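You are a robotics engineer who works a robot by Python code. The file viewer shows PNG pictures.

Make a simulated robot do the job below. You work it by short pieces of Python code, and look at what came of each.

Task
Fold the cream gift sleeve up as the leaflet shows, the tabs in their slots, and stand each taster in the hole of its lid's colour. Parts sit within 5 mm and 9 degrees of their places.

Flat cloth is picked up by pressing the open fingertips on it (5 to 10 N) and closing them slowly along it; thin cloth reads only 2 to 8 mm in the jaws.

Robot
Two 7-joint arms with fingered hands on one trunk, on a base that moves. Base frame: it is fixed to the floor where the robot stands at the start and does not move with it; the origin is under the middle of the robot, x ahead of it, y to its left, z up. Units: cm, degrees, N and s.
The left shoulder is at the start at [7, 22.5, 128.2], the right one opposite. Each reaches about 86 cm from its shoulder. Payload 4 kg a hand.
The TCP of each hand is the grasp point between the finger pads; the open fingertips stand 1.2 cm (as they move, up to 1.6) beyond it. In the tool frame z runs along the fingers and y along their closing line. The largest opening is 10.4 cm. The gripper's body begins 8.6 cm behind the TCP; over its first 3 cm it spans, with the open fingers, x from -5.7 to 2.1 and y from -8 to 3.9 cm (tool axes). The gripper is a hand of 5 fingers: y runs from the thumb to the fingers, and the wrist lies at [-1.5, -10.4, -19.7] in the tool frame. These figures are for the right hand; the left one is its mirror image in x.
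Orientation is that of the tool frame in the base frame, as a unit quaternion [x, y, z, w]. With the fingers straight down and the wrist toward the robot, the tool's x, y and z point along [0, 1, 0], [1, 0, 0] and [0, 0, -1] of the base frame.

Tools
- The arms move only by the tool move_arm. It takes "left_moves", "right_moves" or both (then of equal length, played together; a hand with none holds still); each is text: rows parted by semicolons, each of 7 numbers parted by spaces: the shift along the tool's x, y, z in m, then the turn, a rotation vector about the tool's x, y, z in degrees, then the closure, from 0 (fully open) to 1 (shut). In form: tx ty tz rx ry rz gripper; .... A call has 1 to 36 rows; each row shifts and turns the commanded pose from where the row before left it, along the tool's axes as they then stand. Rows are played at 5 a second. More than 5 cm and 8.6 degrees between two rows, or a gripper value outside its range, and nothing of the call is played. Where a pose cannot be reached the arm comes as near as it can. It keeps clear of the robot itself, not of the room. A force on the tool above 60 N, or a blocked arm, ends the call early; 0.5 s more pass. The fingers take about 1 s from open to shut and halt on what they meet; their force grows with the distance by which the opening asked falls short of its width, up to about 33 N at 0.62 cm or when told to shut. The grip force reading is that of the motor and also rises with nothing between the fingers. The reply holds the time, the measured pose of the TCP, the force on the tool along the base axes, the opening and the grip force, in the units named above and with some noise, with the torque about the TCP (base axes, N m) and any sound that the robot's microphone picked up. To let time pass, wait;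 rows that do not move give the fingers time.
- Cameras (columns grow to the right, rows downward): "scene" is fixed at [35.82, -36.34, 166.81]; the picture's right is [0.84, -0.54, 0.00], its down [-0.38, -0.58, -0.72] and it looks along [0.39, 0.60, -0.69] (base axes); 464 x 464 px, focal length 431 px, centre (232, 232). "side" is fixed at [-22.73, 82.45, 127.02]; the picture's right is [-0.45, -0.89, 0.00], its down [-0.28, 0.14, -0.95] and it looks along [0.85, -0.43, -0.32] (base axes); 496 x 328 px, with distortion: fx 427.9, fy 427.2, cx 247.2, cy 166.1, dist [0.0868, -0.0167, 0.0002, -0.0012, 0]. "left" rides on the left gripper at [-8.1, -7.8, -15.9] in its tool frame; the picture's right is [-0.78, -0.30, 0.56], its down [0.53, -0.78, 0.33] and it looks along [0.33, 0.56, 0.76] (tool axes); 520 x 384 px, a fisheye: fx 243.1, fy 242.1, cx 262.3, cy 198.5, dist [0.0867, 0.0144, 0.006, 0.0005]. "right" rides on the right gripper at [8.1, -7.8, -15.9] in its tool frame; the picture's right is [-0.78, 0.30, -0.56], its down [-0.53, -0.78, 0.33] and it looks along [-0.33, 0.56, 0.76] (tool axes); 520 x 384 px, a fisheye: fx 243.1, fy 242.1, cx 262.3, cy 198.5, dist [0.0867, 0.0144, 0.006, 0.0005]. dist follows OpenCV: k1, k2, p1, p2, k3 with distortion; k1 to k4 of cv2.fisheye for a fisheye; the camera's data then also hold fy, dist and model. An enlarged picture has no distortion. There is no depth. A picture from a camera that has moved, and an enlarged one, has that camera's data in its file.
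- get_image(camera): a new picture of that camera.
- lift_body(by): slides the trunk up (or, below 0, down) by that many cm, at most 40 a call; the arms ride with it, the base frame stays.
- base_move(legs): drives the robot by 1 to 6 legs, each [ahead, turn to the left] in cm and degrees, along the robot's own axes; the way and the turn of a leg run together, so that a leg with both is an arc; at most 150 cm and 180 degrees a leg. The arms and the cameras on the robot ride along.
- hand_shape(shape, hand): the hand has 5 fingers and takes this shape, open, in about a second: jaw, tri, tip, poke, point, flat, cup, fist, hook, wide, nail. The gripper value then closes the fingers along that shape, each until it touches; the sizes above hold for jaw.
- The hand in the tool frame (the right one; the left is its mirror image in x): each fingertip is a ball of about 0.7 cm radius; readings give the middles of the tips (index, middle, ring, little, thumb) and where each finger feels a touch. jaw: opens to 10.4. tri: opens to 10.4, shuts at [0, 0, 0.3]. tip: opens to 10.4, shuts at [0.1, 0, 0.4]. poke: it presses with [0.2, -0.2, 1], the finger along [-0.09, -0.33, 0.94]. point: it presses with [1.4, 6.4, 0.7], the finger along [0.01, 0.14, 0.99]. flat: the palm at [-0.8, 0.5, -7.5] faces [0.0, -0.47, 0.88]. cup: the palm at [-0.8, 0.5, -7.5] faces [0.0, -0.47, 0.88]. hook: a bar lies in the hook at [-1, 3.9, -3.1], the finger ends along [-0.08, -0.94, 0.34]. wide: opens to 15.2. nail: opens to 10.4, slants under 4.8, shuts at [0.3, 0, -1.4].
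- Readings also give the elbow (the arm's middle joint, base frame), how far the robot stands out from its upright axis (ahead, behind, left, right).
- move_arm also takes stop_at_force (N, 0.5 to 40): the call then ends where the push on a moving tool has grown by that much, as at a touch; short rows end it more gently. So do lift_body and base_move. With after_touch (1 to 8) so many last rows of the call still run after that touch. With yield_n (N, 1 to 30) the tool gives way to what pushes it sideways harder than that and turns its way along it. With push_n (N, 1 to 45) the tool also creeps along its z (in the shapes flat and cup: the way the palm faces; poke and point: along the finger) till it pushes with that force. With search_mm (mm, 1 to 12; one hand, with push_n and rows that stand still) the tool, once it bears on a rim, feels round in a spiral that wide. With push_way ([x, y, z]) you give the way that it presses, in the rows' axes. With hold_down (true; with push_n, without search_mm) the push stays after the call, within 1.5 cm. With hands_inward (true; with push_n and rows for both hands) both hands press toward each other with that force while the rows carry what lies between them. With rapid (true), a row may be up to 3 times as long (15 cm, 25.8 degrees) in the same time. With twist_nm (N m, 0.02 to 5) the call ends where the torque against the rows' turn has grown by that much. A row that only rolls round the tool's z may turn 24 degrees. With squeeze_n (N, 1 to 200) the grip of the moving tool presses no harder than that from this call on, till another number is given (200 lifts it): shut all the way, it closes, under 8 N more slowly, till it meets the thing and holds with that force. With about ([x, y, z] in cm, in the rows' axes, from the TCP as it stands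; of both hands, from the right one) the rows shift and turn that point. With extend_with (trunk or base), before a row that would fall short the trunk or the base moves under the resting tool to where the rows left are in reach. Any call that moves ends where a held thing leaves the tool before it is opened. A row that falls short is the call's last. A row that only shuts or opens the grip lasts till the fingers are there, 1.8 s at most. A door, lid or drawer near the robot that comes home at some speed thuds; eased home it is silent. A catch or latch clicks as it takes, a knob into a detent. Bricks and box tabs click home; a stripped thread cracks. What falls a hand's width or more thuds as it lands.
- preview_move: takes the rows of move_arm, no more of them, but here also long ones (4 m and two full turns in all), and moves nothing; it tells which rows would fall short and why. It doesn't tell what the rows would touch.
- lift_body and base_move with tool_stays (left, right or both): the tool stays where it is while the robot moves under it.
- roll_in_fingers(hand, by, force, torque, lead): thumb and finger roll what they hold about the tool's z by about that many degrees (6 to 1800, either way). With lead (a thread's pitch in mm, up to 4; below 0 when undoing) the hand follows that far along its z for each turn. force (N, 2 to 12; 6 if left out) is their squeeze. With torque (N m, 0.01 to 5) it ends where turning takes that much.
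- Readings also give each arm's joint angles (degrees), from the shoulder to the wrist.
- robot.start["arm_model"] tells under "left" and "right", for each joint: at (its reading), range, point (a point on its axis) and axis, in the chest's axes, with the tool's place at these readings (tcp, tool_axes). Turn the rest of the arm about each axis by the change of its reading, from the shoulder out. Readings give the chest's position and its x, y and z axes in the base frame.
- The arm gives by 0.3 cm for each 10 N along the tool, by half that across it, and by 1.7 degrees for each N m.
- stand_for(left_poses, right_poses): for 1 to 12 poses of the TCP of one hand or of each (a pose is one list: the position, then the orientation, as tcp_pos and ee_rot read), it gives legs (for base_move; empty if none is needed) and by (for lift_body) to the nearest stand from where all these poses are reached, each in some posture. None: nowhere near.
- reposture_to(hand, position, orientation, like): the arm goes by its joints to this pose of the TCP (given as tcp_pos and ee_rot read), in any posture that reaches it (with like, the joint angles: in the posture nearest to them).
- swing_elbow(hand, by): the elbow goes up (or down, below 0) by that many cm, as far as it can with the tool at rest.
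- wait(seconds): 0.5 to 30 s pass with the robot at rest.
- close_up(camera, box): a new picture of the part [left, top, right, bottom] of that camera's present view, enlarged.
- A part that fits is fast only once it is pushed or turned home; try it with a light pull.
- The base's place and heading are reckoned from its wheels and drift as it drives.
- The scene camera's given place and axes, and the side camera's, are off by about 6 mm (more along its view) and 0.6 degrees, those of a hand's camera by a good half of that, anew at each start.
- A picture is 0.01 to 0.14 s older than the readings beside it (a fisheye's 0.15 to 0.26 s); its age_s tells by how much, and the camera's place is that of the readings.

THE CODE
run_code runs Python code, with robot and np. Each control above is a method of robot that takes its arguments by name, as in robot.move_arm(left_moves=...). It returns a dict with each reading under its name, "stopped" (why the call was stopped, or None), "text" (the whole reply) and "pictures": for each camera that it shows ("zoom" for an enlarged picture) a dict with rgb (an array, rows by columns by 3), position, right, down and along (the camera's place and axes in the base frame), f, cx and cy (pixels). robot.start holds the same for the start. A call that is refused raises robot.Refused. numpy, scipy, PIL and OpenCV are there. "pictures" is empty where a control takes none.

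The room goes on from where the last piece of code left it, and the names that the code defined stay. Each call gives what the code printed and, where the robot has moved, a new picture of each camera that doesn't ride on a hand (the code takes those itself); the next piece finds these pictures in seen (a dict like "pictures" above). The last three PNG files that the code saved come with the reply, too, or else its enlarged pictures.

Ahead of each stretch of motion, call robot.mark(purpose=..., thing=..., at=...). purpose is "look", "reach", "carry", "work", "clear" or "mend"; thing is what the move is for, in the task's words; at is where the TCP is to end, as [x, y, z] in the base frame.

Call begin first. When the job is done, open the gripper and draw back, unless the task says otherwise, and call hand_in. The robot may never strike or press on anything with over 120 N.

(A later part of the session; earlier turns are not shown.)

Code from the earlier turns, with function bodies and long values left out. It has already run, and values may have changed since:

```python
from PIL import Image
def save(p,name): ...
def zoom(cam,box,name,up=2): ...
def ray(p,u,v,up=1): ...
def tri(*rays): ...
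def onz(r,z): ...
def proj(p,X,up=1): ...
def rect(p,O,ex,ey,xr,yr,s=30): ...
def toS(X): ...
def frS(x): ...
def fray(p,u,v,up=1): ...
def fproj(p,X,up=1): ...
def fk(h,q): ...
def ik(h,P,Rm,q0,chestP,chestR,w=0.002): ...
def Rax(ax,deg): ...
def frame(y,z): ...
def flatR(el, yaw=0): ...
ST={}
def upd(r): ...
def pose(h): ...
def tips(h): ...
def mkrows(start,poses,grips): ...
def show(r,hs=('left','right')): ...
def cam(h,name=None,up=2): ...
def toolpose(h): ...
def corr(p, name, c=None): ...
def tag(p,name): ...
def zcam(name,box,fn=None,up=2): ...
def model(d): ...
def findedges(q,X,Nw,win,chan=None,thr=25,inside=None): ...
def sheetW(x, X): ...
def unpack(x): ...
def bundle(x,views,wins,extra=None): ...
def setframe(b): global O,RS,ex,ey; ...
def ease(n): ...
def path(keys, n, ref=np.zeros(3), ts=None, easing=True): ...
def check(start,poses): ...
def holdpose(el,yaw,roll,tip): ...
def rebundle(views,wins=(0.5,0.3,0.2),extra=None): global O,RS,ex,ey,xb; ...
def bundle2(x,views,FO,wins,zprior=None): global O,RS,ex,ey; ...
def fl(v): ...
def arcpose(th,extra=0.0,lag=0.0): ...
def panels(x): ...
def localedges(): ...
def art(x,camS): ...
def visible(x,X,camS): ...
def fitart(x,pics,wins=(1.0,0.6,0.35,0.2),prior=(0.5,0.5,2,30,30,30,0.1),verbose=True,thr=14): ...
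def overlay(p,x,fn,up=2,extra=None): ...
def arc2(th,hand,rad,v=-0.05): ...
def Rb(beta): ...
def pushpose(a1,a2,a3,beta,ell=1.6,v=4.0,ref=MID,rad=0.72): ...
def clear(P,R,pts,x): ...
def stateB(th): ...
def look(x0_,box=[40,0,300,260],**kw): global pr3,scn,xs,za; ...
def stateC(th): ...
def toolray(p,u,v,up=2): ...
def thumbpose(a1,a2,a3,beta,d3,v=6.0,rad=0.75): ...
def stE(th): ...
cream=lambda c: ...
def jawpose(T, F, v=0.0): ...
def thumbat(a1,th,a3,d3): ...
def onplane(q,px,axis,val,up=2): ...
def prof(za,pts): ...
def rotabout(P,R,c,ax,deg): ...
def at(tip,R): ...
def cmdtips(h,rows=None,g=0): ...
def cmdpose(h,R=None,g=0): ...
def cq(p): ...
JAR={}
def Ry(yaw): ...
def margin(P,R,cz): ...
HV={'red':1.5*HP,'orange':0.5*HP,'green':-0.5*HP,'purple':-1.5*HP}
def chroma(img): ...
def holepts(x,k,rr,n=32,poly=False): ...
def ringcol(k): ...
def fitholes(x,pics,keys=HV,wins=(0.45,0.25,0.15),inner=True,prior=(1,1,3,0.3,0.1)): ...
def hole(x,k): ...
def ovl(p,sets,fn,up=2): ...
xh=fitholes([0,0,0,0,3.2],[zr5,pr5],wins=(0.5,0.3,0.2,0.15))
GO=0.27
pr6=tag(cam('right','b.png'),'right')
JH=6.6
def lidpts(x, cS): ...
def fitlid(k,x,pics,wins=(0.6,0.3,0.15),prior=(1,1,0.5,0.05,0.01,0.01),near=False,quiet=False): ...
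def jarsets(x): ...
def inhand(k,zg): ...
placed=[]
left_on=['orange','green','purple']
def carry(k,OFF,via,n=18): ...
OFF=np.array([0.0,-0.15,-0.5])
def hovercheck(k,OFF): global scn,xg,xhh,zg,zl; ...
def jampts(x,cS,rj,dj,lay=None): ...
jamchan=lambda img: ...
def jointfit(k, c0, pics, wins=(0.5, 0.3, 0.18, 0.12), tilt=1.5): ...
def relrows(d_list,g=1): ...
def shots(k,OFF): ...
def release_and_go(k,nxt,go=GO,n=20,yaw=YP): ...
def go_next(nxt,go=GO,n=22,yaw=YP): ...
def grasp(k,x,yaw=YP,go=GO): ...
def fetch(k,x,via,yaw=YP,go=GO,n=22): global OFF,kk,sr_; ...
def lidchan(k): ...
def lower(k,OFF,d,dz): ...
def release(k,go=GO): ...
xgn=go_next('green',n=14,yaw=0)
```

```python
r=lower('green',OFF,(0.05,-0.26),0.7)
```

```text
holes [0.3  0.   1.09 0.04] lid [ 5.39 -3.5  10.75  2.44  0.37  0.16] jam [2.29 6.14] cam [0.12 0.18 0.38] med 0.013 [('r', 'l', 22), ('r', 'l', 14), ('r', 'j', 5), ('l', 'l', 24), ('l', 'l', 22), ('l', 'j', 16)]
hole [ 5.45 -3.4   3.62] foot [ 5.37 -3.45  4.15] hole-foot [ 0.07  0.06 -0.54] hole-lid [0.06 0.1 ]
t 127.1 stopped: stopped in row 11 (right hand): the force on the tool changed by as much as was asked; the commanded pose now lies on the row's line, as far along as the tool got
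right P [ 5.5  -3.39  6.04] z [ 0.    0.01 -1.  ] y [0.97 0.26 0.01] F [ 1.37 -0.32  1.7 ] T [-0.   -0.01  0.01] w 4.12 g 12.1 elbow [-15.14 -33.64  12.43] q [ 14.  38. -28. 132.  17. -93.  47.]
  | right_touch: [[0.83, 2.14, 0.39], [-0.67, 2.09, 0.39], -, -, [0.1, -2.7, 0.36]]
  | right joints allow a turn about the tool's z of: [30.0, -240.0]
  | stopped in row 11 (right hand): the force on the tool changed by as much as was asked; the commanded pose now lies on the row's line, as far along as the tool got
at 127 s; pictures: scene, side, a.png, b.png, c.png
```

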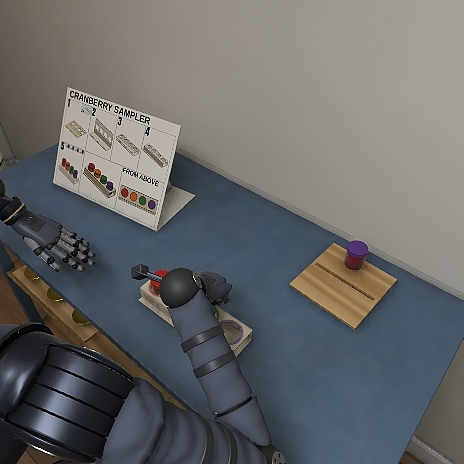

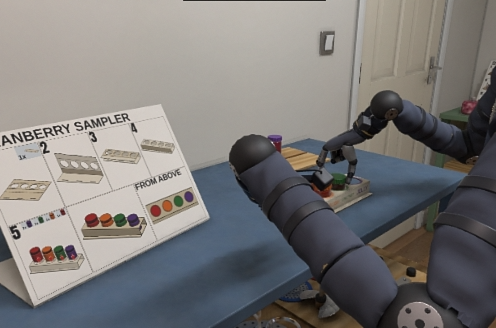

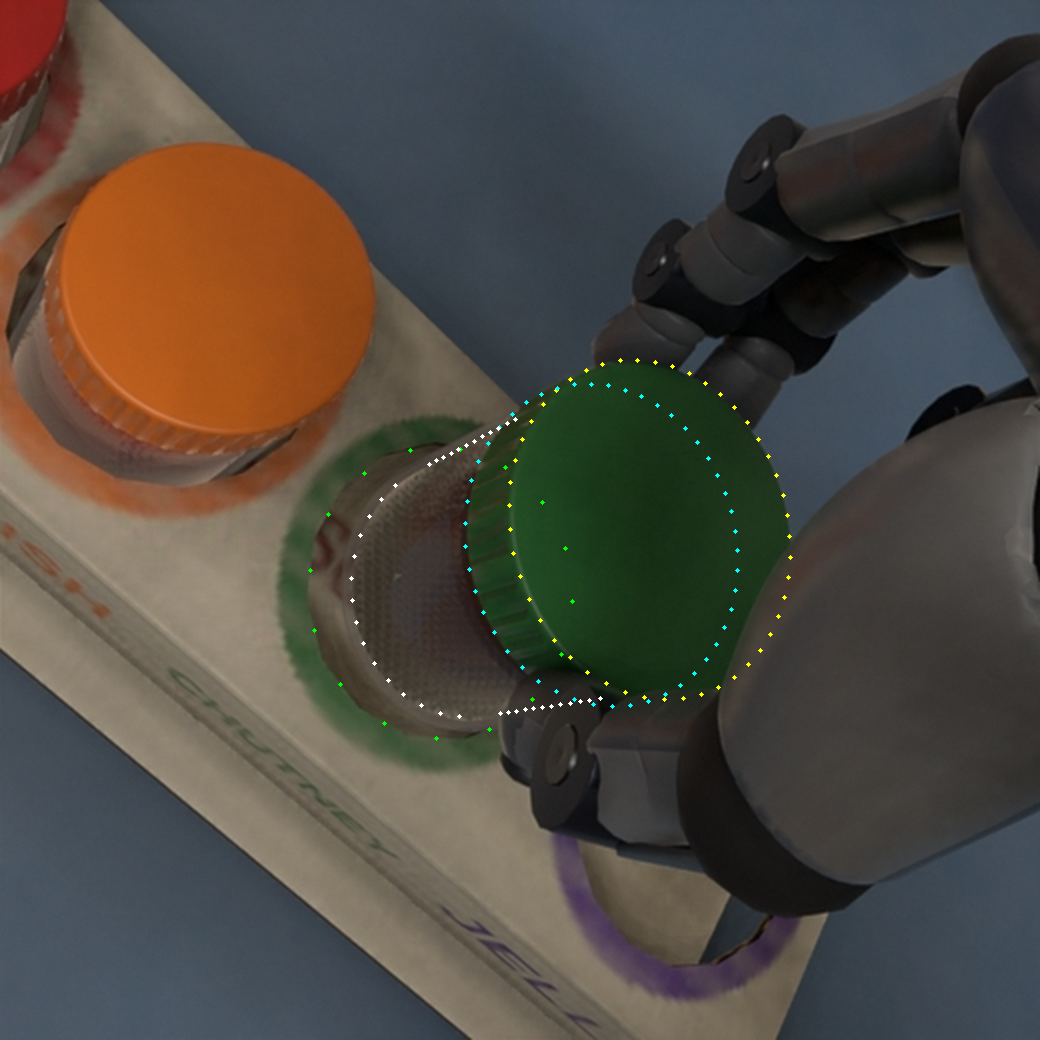

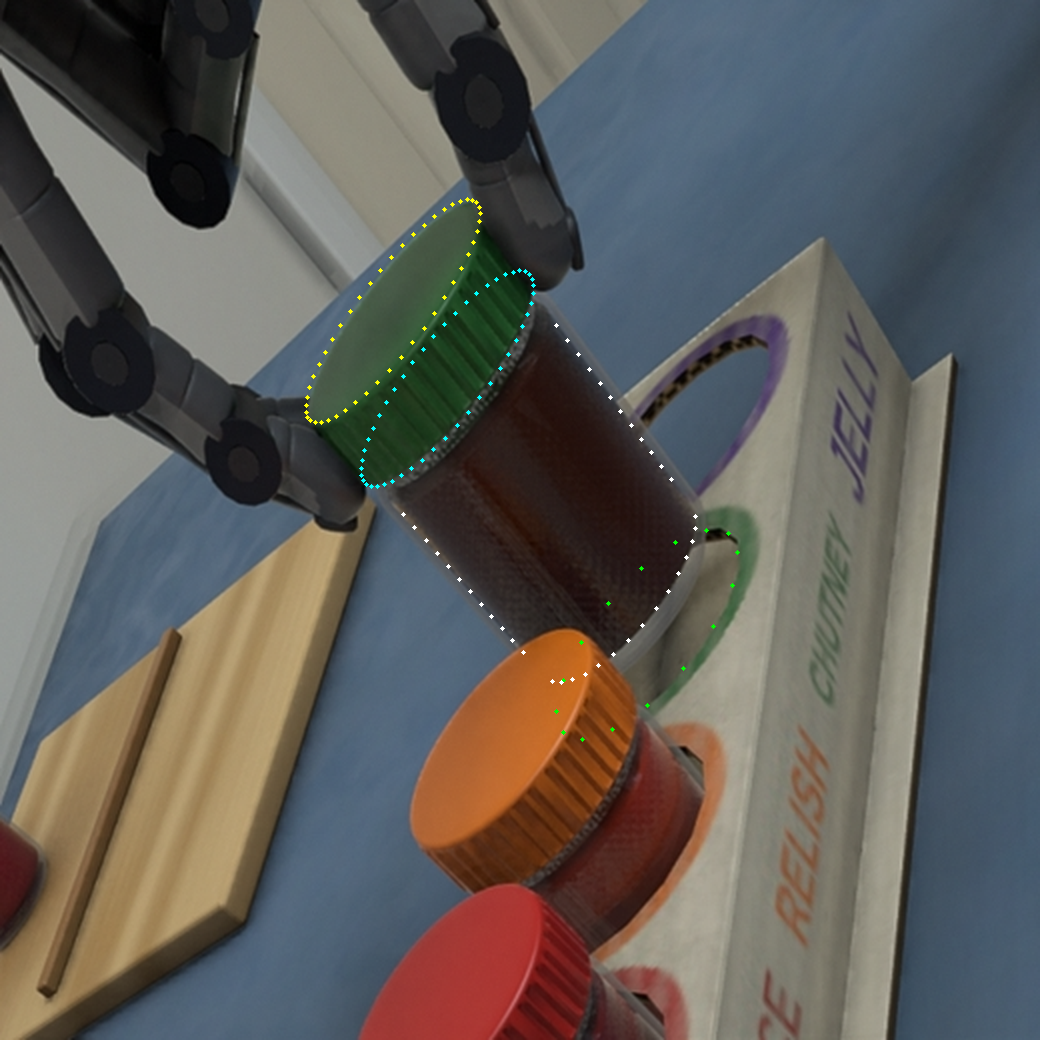

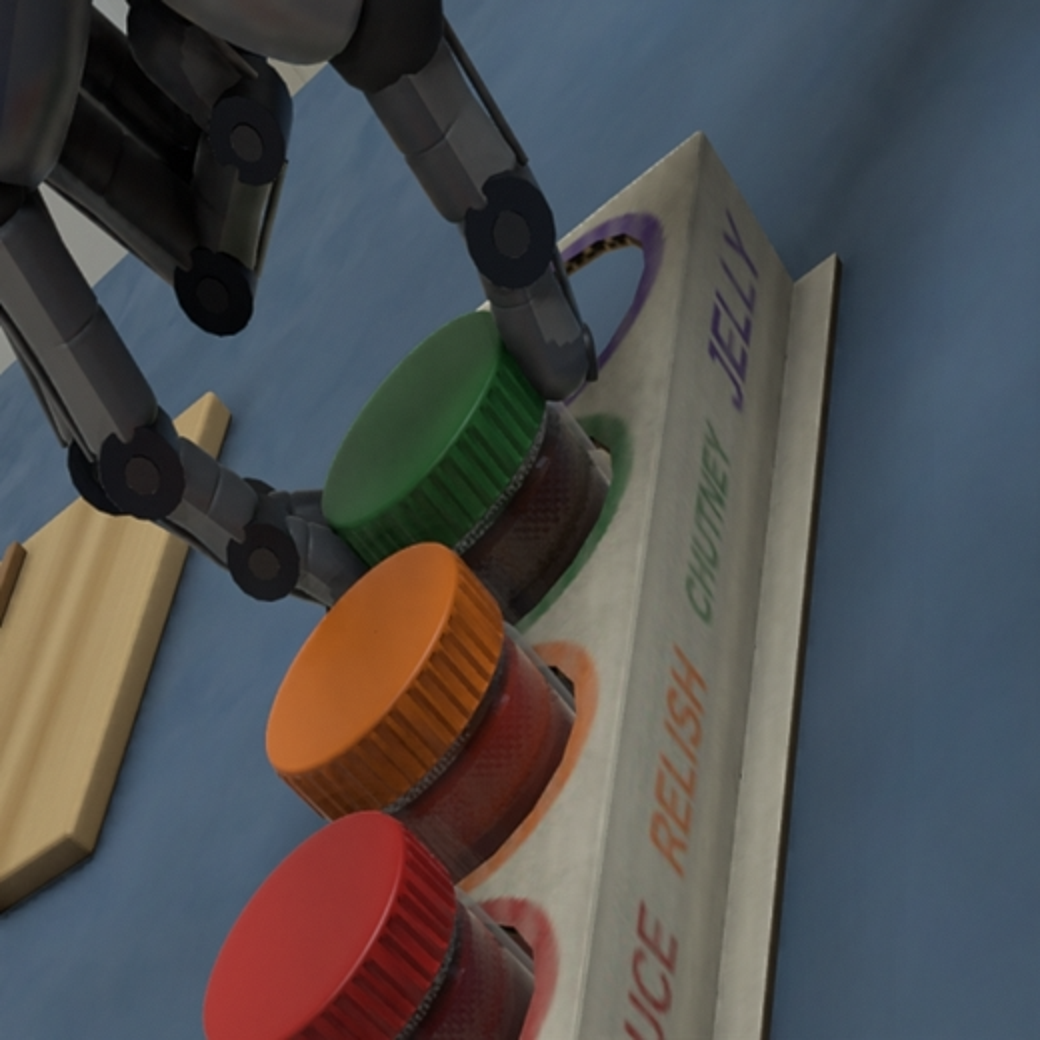

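```python
q=cq(pr6);print([onplane(q,px,2,-0.25) for px in[(44,8),(200,98),(380,203),(545,307)]])
c=cmdtips('right',g=1)
sr_=pose('right');tg=JAR['purple']+[0.12,0,-0.47]
pv=robot.preview_move(right_moves=mkrows(sr_,[(JAR['purple']+[0,0,3],Ry(-5)),(tg,Ry(-5))],0.33));print(pv['text'].split('\n')[0])
```

```text
[array([51.22, 13.98, -0.25]), array([50.95, -0.78, -0.25]), array([ 51.1 , -15.88,  -0.25]), array([ 51.26, -30.83,  -0.25])]
every row is in reach
at 127 s; pictures: scene, side
```

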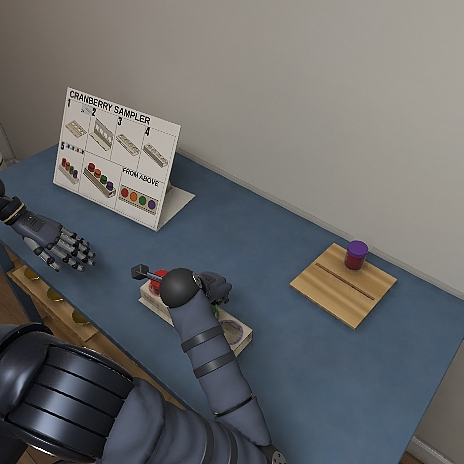

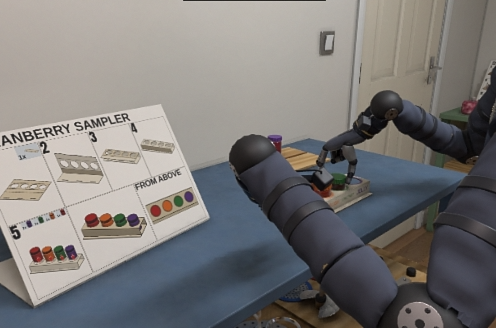

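```python
release('green',0.31)
xpu=go_next('purple',go=0.31,n=16,yaw=-5);print(JAR['purple'])
```

```text
opened 7.22
18 (np.float64(4.53), np.float64(1.72))
t 132.6 stopped: None
right P [ 43.25 -20.55  10.22] z [-0.  0. -1.] y [ 1.   -0.09 -0.  ] F [0.  0.  0.7] T [ 0.02 -0.01  0.  ] w 7.23 g 0.0 elbow [  1.56 -23.29  28.21] q [ 66.  29. -22.  33.  24. -61.  12.]
  | right joints allow a turn about the tool's z of: [30.0, -20.0]
purple [ 43.32 -20.85   7.3    2.47   0.    -0.  ] sd [0.02 0.03 0.05 0.01 0.01 0.01] [45] med 0.007
[ 43.24 -20.78   7.3 ]
at 133 s; pictures: scene, side, a.png, b.png
```

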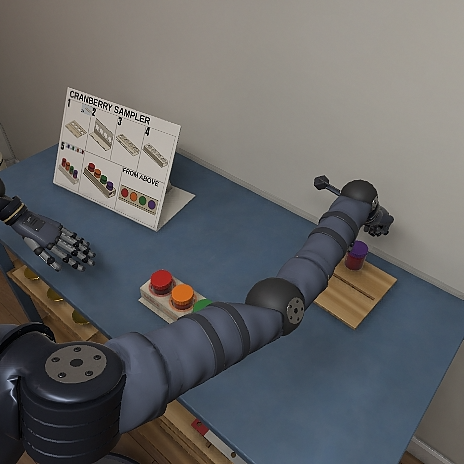

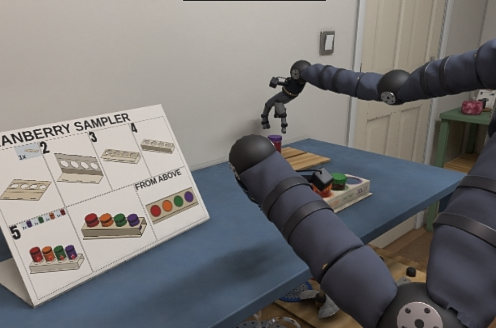

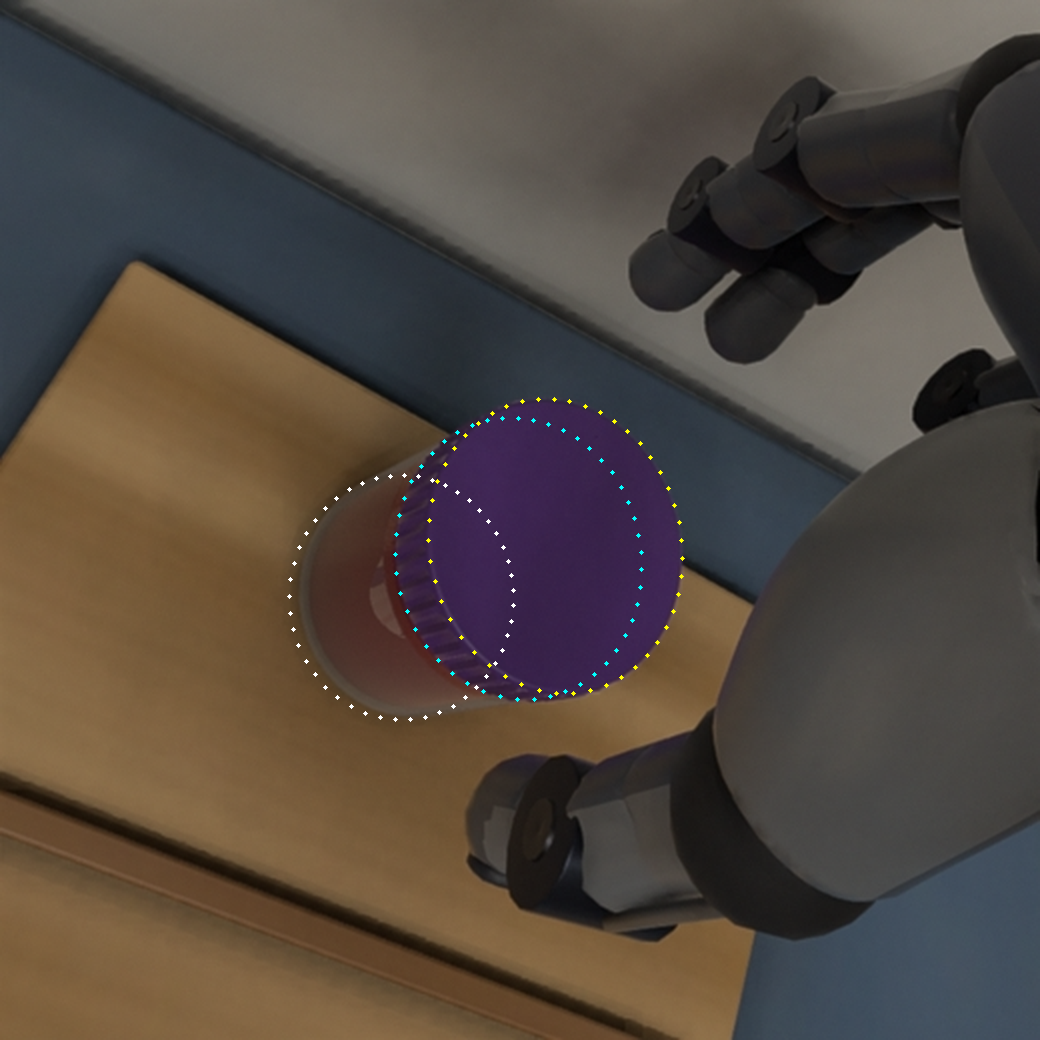

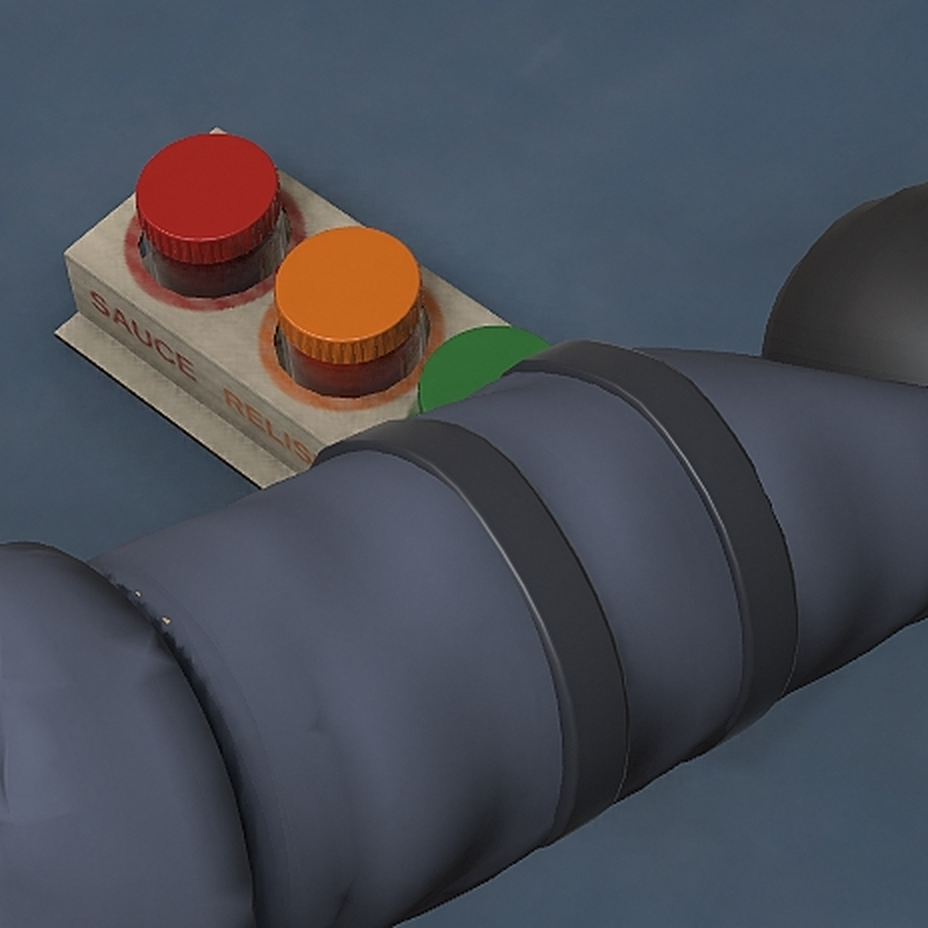

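```python
YH=22;xh_keep=xh.copy()
ok,OFF=grasp('purple',xpu,-5,0.31)
if ok:
    P=pose('right')[0]
    sr_,kk=carry('purple',OFF+[0.15,-0.08,0],[(P+[-0.4,0,1.9],-5),((35,-19.8,11.0),0),((14,-13.8,11.8),15)],n=18)
    R_=mkrows(sr_,kk,1);t=robot.preview_move(right_moves=R_)['text'].split('\n')[0];print(t)
    if t.startswith('every'):
        H=hole(xh,'purple');robot.mark(purpose='carry',thing='purple taster',at=fl(frS([H[0],H[1],JH-0.5])))
        r=robot.move_arm(right_moves=R_);show(r,['right']);print(kk[-1][0]);left_on.remove('purple')
        c,pics=shots('purple',OFF);res=jointfit('purple',c+[0.25,0.2,0.1],pics)
```

```text
t 135.5 stopped: None
right P [ 43.57 -20.9    7.03] z [ 0.  0. -1.] y [ 1.   -0.09  0.  ] F [ 0.48 -0.15 -0.3 ] T [0.   0.01 0.  ] w 4.08 g 12.3 elbow [  2.16 -22.21  27.78] q [ 66.  27. -22.  26.  24. -54.  10.]
  | right_touch: [[0.8, 2.03, 0.45], [-0.64, 1.88, 0.39], -, -, [-0.08, -2.93, 0.27]]
  | right joints allow a turn about the tool's z of: [20.0, -10.0]
purple [ 42.94 -20.59   7.3    2.46   0.01  -0.01] sd [0.02 0.02 0.02 0.01 0.3  0.3 ] [42] med 0.011
lid in tool [ 0.25 -0.65 -0.27]
(np.float64(3.08), np.float64(2.09))
(42.7 -20.4 bot 1.9 gap 36.2) (42.2 -20.4 bot 2.9 gap 35.7) (40.9 -20.3 bot 3.5 gap 34.5) (38.6 -20.0 bot 4.1 gap 32.3) (35.7 -19.6 bot 4.5 gap 29.5) (33.0 -19.2 bot 4.8 gap 26.9) (30.2 -18.6 bot 4.9 gap 24.2) (27.2 -17.9 bot 5.1 gap 21.4) (24.3 -17.1 bot 5.2 gap 18.4) (21.3 -16.3 bot 5.3 gap 15.6) (18.4 -15.4 bot 5.4 gap 12.8) (15.7 -14.5 bot 5.5 gap 10.2) (13.2 -13.6 bot 5.5 gap 7.9) (10.9 -12.8 bot 5.3 gap 5.9) (9.0 -11.9 bot 5.1 gap 4.3) (7.4 -11.2 bot 4.8 gap 3.1) (6.2 -10.6 bot 4.5 gap 2.2) (5.3 -10.2 bot 4.3 gap 1.8) 
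every row is in reach
t 139.6 stopped: None
right P [  6.   -10.36  10.67] z [-0.  0. -1.] y [ 0.93  0.37 -0.  ] F [ 1.01 -0.11 -0.9 ] T [0.01 0.02 0.  ] w 4.02 g 11.8 elbow [-17.29 -39.64  16.92] q [  6.  50.  -8. 137.  36. -88.  36.]
  | right_touch: [[0.83, 1.99, 0.38], [-0.81, 1.95, 0.4], -, -, [-0.06, -2.86, 0.27]]
  | right joints allow a turn about the tool's z of: [40.0, -230.0]
[  6.18 -10.34  10.66]
holes [ 0.32 -0.03  1.1   0.03] lid [  5.76 -10.24  10.91   2.46  -0.53  -0.15] jam [2.28 6.13] cam [ 0.15  0.07 -0.01] med 0.017 [('r', 'l', 27), ('r', 'l', 17), ('r', 'j', 31), ('l', 'l', 19), ('l', 'l', 23), ('l', 'j', 31)]
hole [  5.59 -10.22   3.61] foot [  5.78 -10.3    4.31] hole-foot [-0.19  0.08 -0.7 ] hole-lid [-0.17  0.02]
at 140 s; pictures: scene, side, a.png, b.png
```

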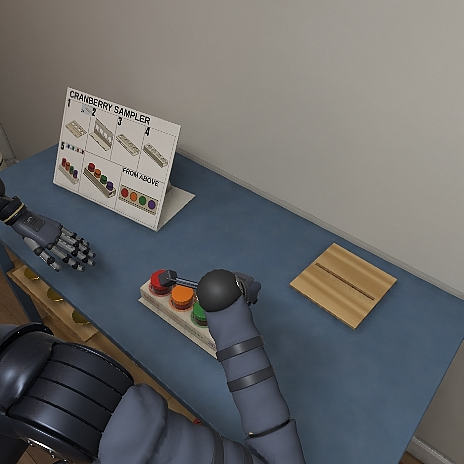

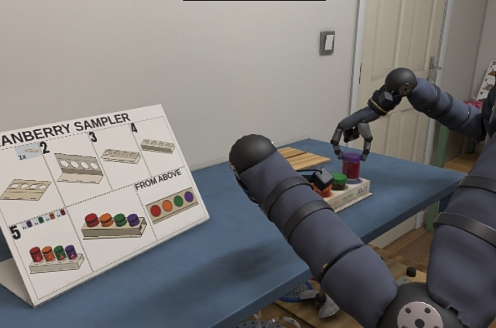

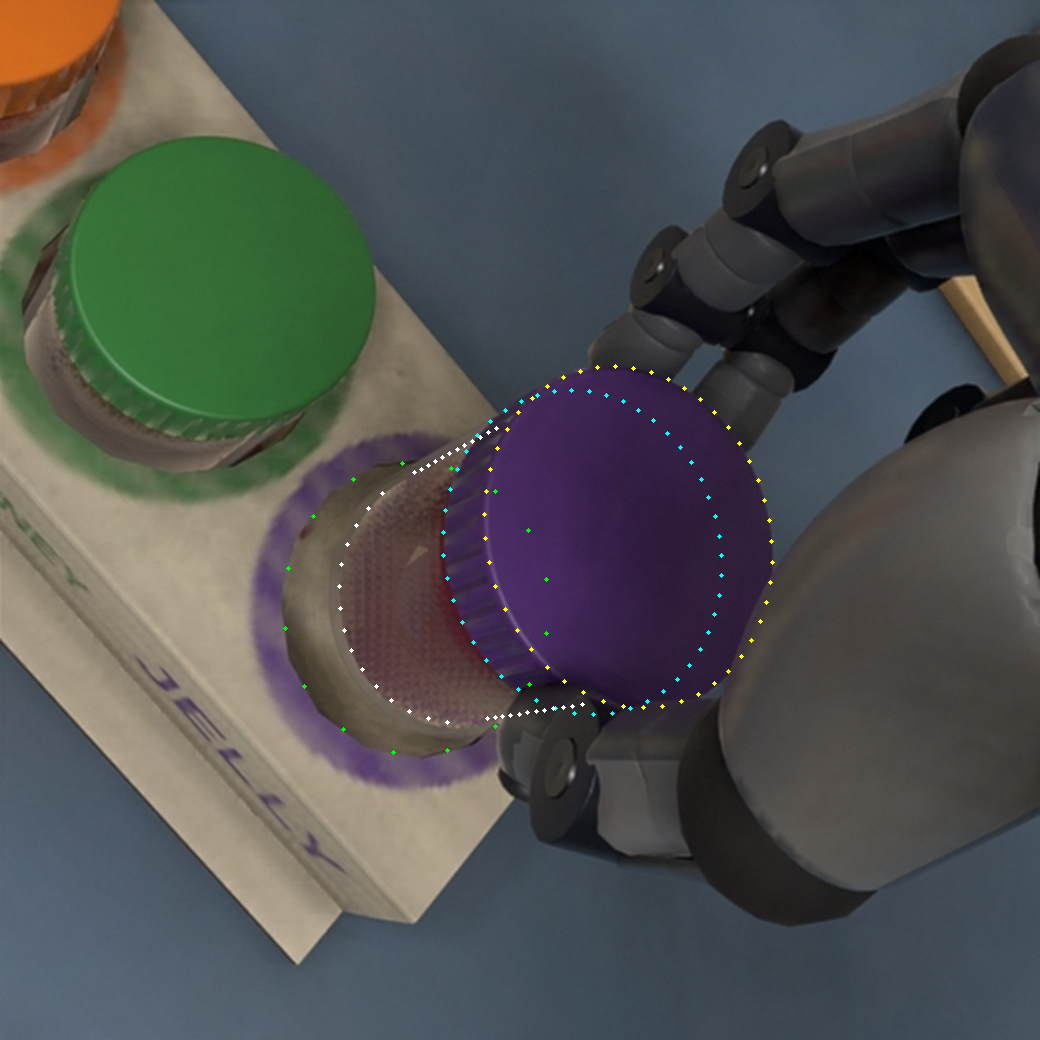

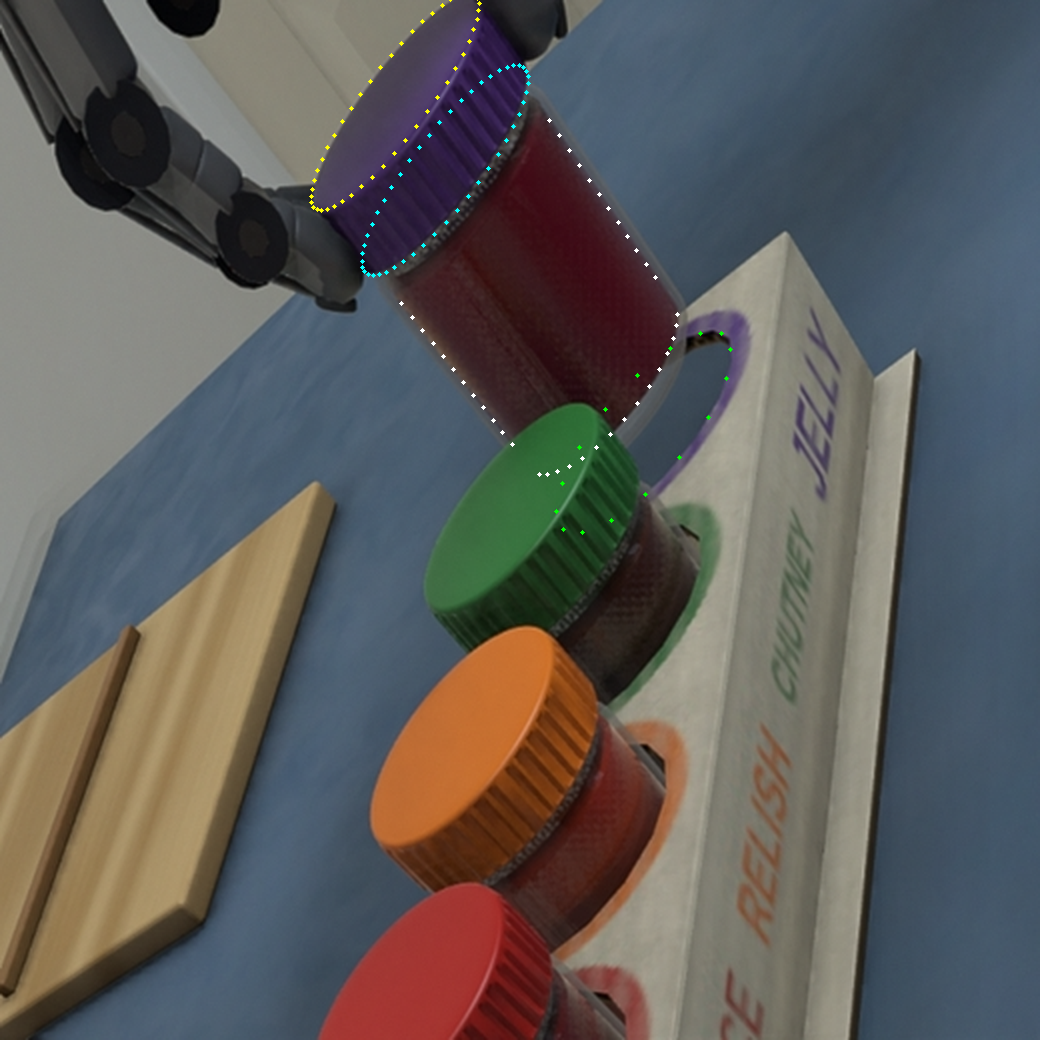

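```python
r=lower('purple',OFF,(-0.18,0.06),0.35)
```

```text
holes [0.32 0.04 1.14 0.02] lid [  5.73 -10.09  10.83   2.45  -0.84  -0.27] jam [2.28 6.12] cam [0.31 0.07 0.15] med 0.017 [('r', 'l', 27), ('r', 'l', 17), ('r', 'j', 30), ('l', 'l', 20), ('l', 'l', 23), ('l', 'j', 31)]
hole [  5.6  -10.16   3.6 ] foot [  5.76 -10.18   4.23] hole-foot [-0.16  0.03 -0.63] hole-lid [-0.13 -0.07]
t 143.1 stopped: stopped in row 12 (right hand): the force on the tool changed by as much as was asked; the commanded pose now lies on the row's line, as far along as the tool got
right P [  5.73 -10.2    6.29] z [ 0. -0. -1.] y [ 0.93  0.37 -0.  ] F [-0.33  0.63 -0.6 ] T [-0.02  0.04  0.  ] w 4.02 g 11.8 elbow [-19.43 -39.86  15.38] q [  0.  48. -11. 134.  30. -82.  35.]
  | right_touch: [[0.68, 1.98, 0.43], [-0.66, 1.94, 0.44], -, -, [0.11, -2.92, 0.23]]
  | right joints allow a turn about the tool's z of: [40.0, -230.0]
  | stopped in row 12 (right hand): the force on the tool changed by as much as was asked; the commanded pose now lies on the row's line, as far along as the tool got
at 143 s; pictures: scene, side, a.png, b.png, c.png
```

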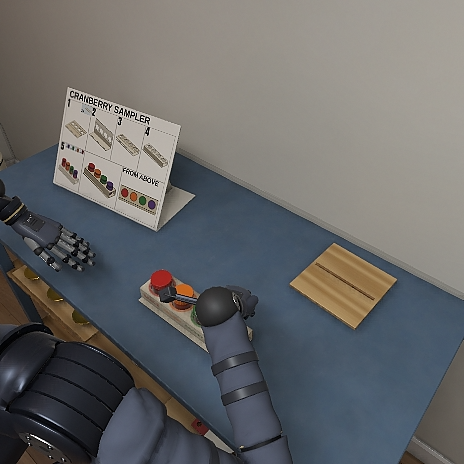

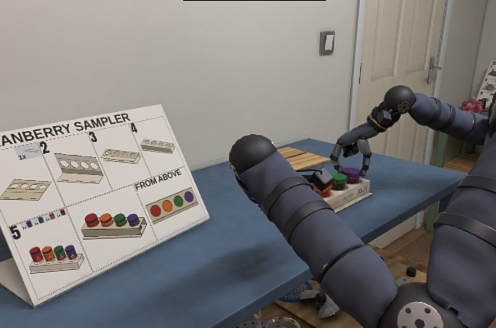

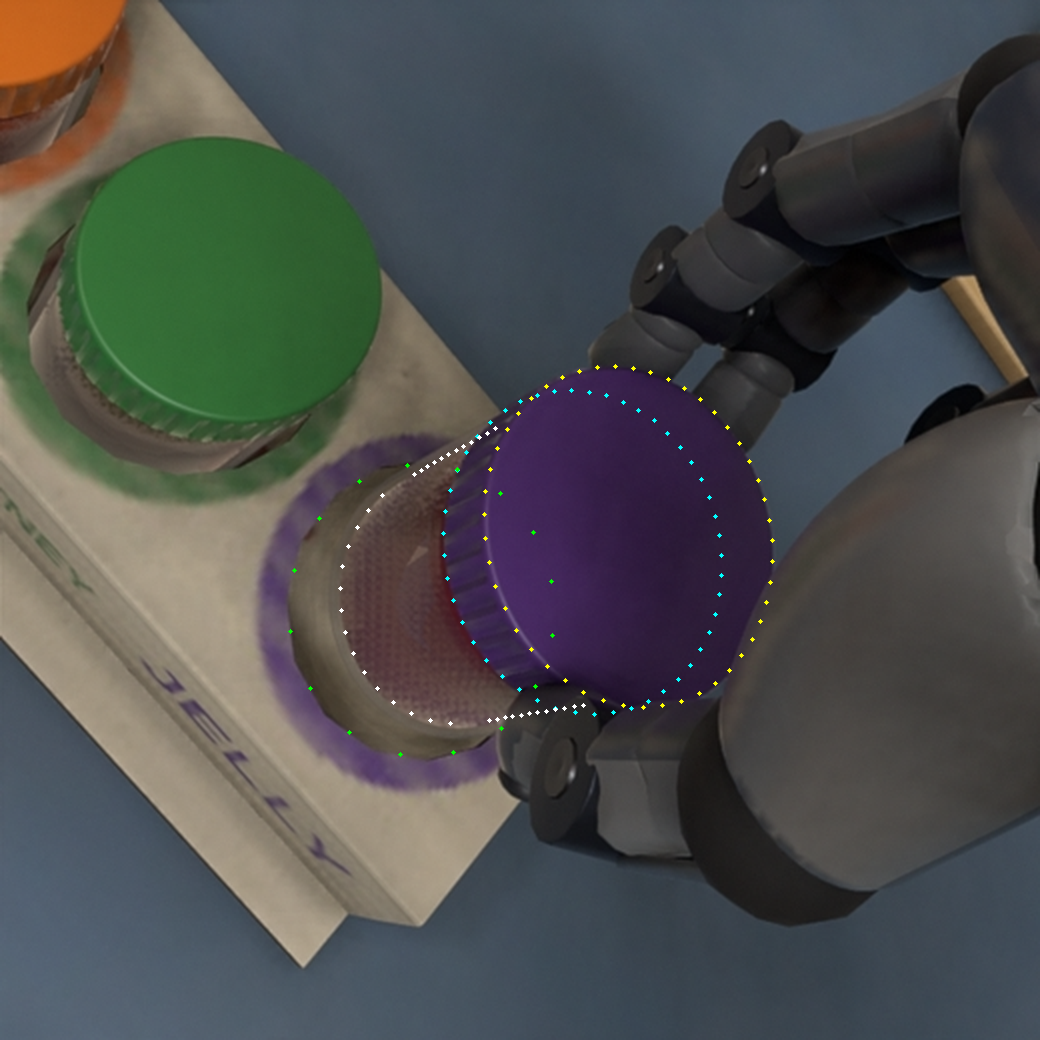

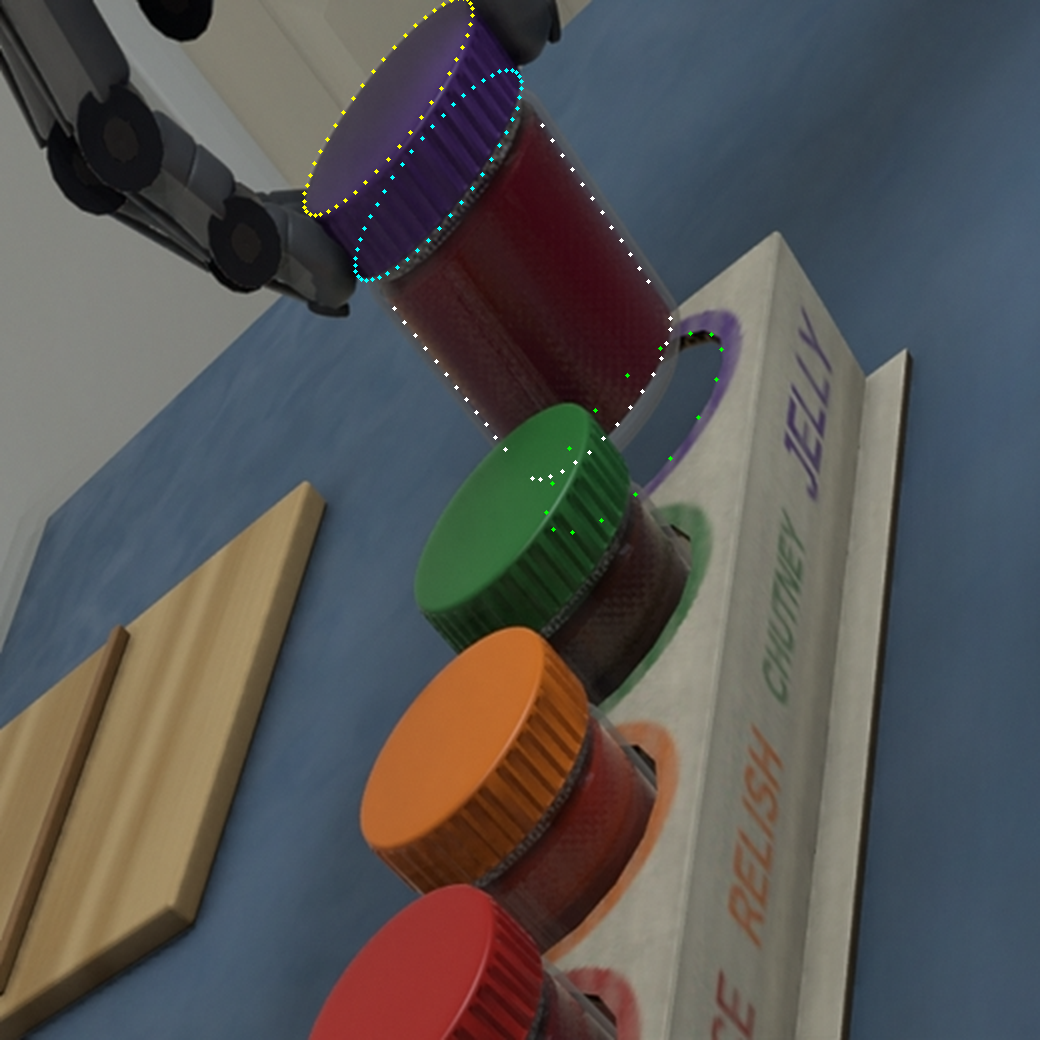

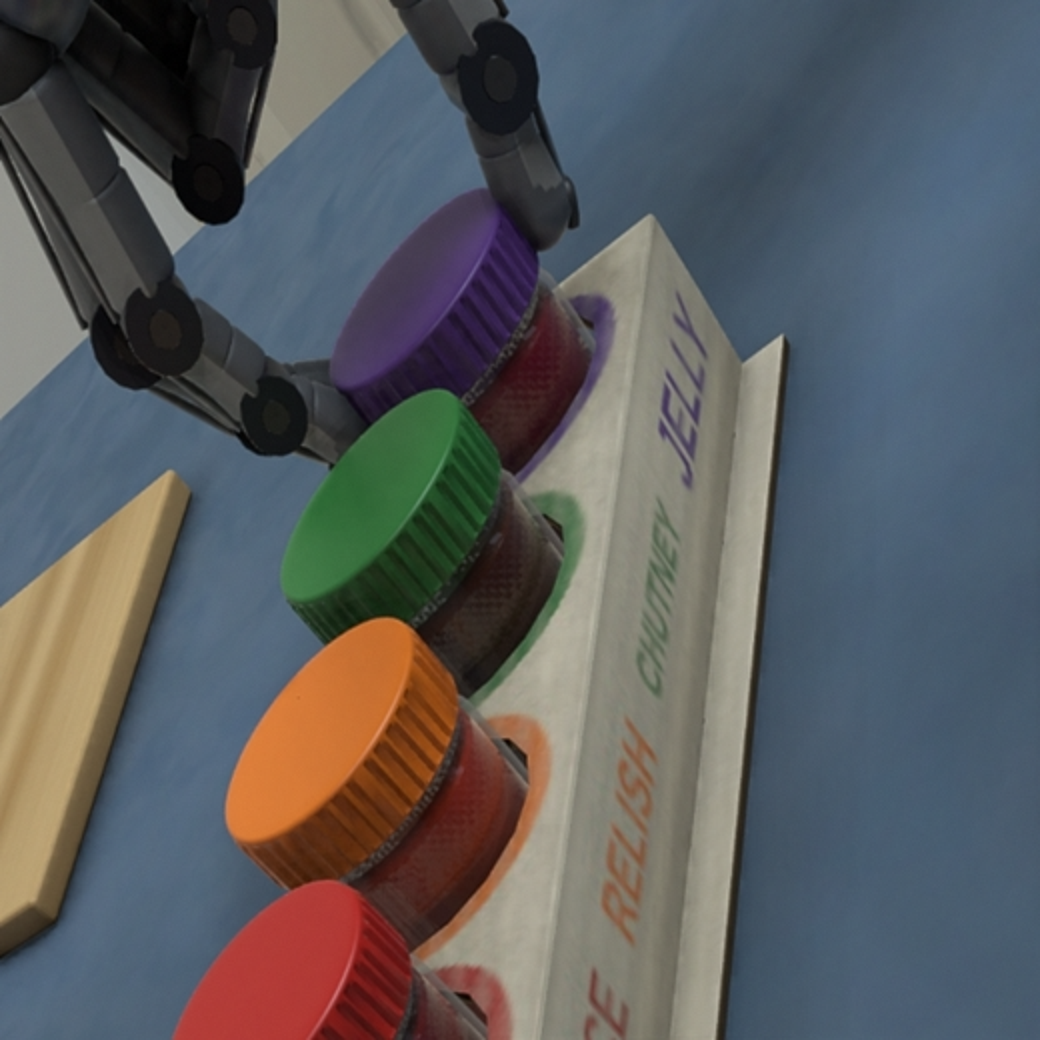

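```python
release('purple')
sr_=pose('right');up=sr_[0]+[0,0,3.4];end=np.array([12,-31,19.0])
kk=path([sr_,(up+[0.1,-0.3,0],sr_[1]),(end,Ry(0))],12,ts=[0,0.22,1]);print(check(sr_,kk))
R_=mkrows(sr_,kk,[GO,GO,GO,0.22,0.17,0.12,0.06]+[0]*5);print(robot.preview_move(right_moves=R_)['text'].split('\n')[0])
robot.mark(purpose='clear',thing='cream gift sleeve',at=fl(frS(end)))
r=robot.move_arm(right_moves=R_);show(r)
scn=zcam('scene',[130,245,275,390],'a.png');zl=zcam('left',[170,0,340,170],'b.png');zr=zcam('right',[0,40,190,230],'c.png')
for k in HV:
    H=hole(xh,k);x=fitlid(k,np.r_[H[0]+0.15,H[1]+0.05,6.55,2.47,0,0],[scn,zl],near=False,prior=(1,1,.5,.02,.01,.01),quiet=True);print(k,'lid',x[:3],'hole (left cam)',hole(np.array([0.28,0.06,1.12,0.04,3.2]),k))
```

```text
opened 7.72
(np.float64(3.79), np.float64(3.13))
every row is in reach
t 147.6 stopped: None
left P [-8.8  33.95  6.01] z [ 0. -0. -1.] y [ 0.43 -0.9   0.  ] F [-0.08  0.76  0.9 ] T [-0.01 -0.05  0.  ] w 0.0 g 0.0 elbow [-40.6   47.94  14.45] q [ 20.  40. -17. 112.  77. -90. -48.]
right P [ 12.03 -30.98  19.12] z [-0. -0. -1.] y [ 1.  0. -0.] F [ 0.19 -0.06  1.3 ] T [ 0.   -0.02  0.02] w 9.78 g 0.0 elbow [-20.44 -44.43  20.95] q [ -7.  57.  34. 122.  52. -94.  26.]
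  | right joints allow a turn about the tool's z of: [50.0, -130.0]
red lid [ 5.06 10.05  6.63] hole (left cam) [ 5.16 10.26  3.62]
orange lid [5.18 3.21 6.66] hole (left cam) [5.29 3.46 3.62]
green lid [ 5.22 -3.56  6.66] hole (left cam) [ 5.43 -3.34  3.62]
purple lid [  5.47 -10.07   6.67] hole (left cam) [  5.56 -10.14   3.62]
at 149 s; pictures: scene, side, a.png, b.png, c.png
```

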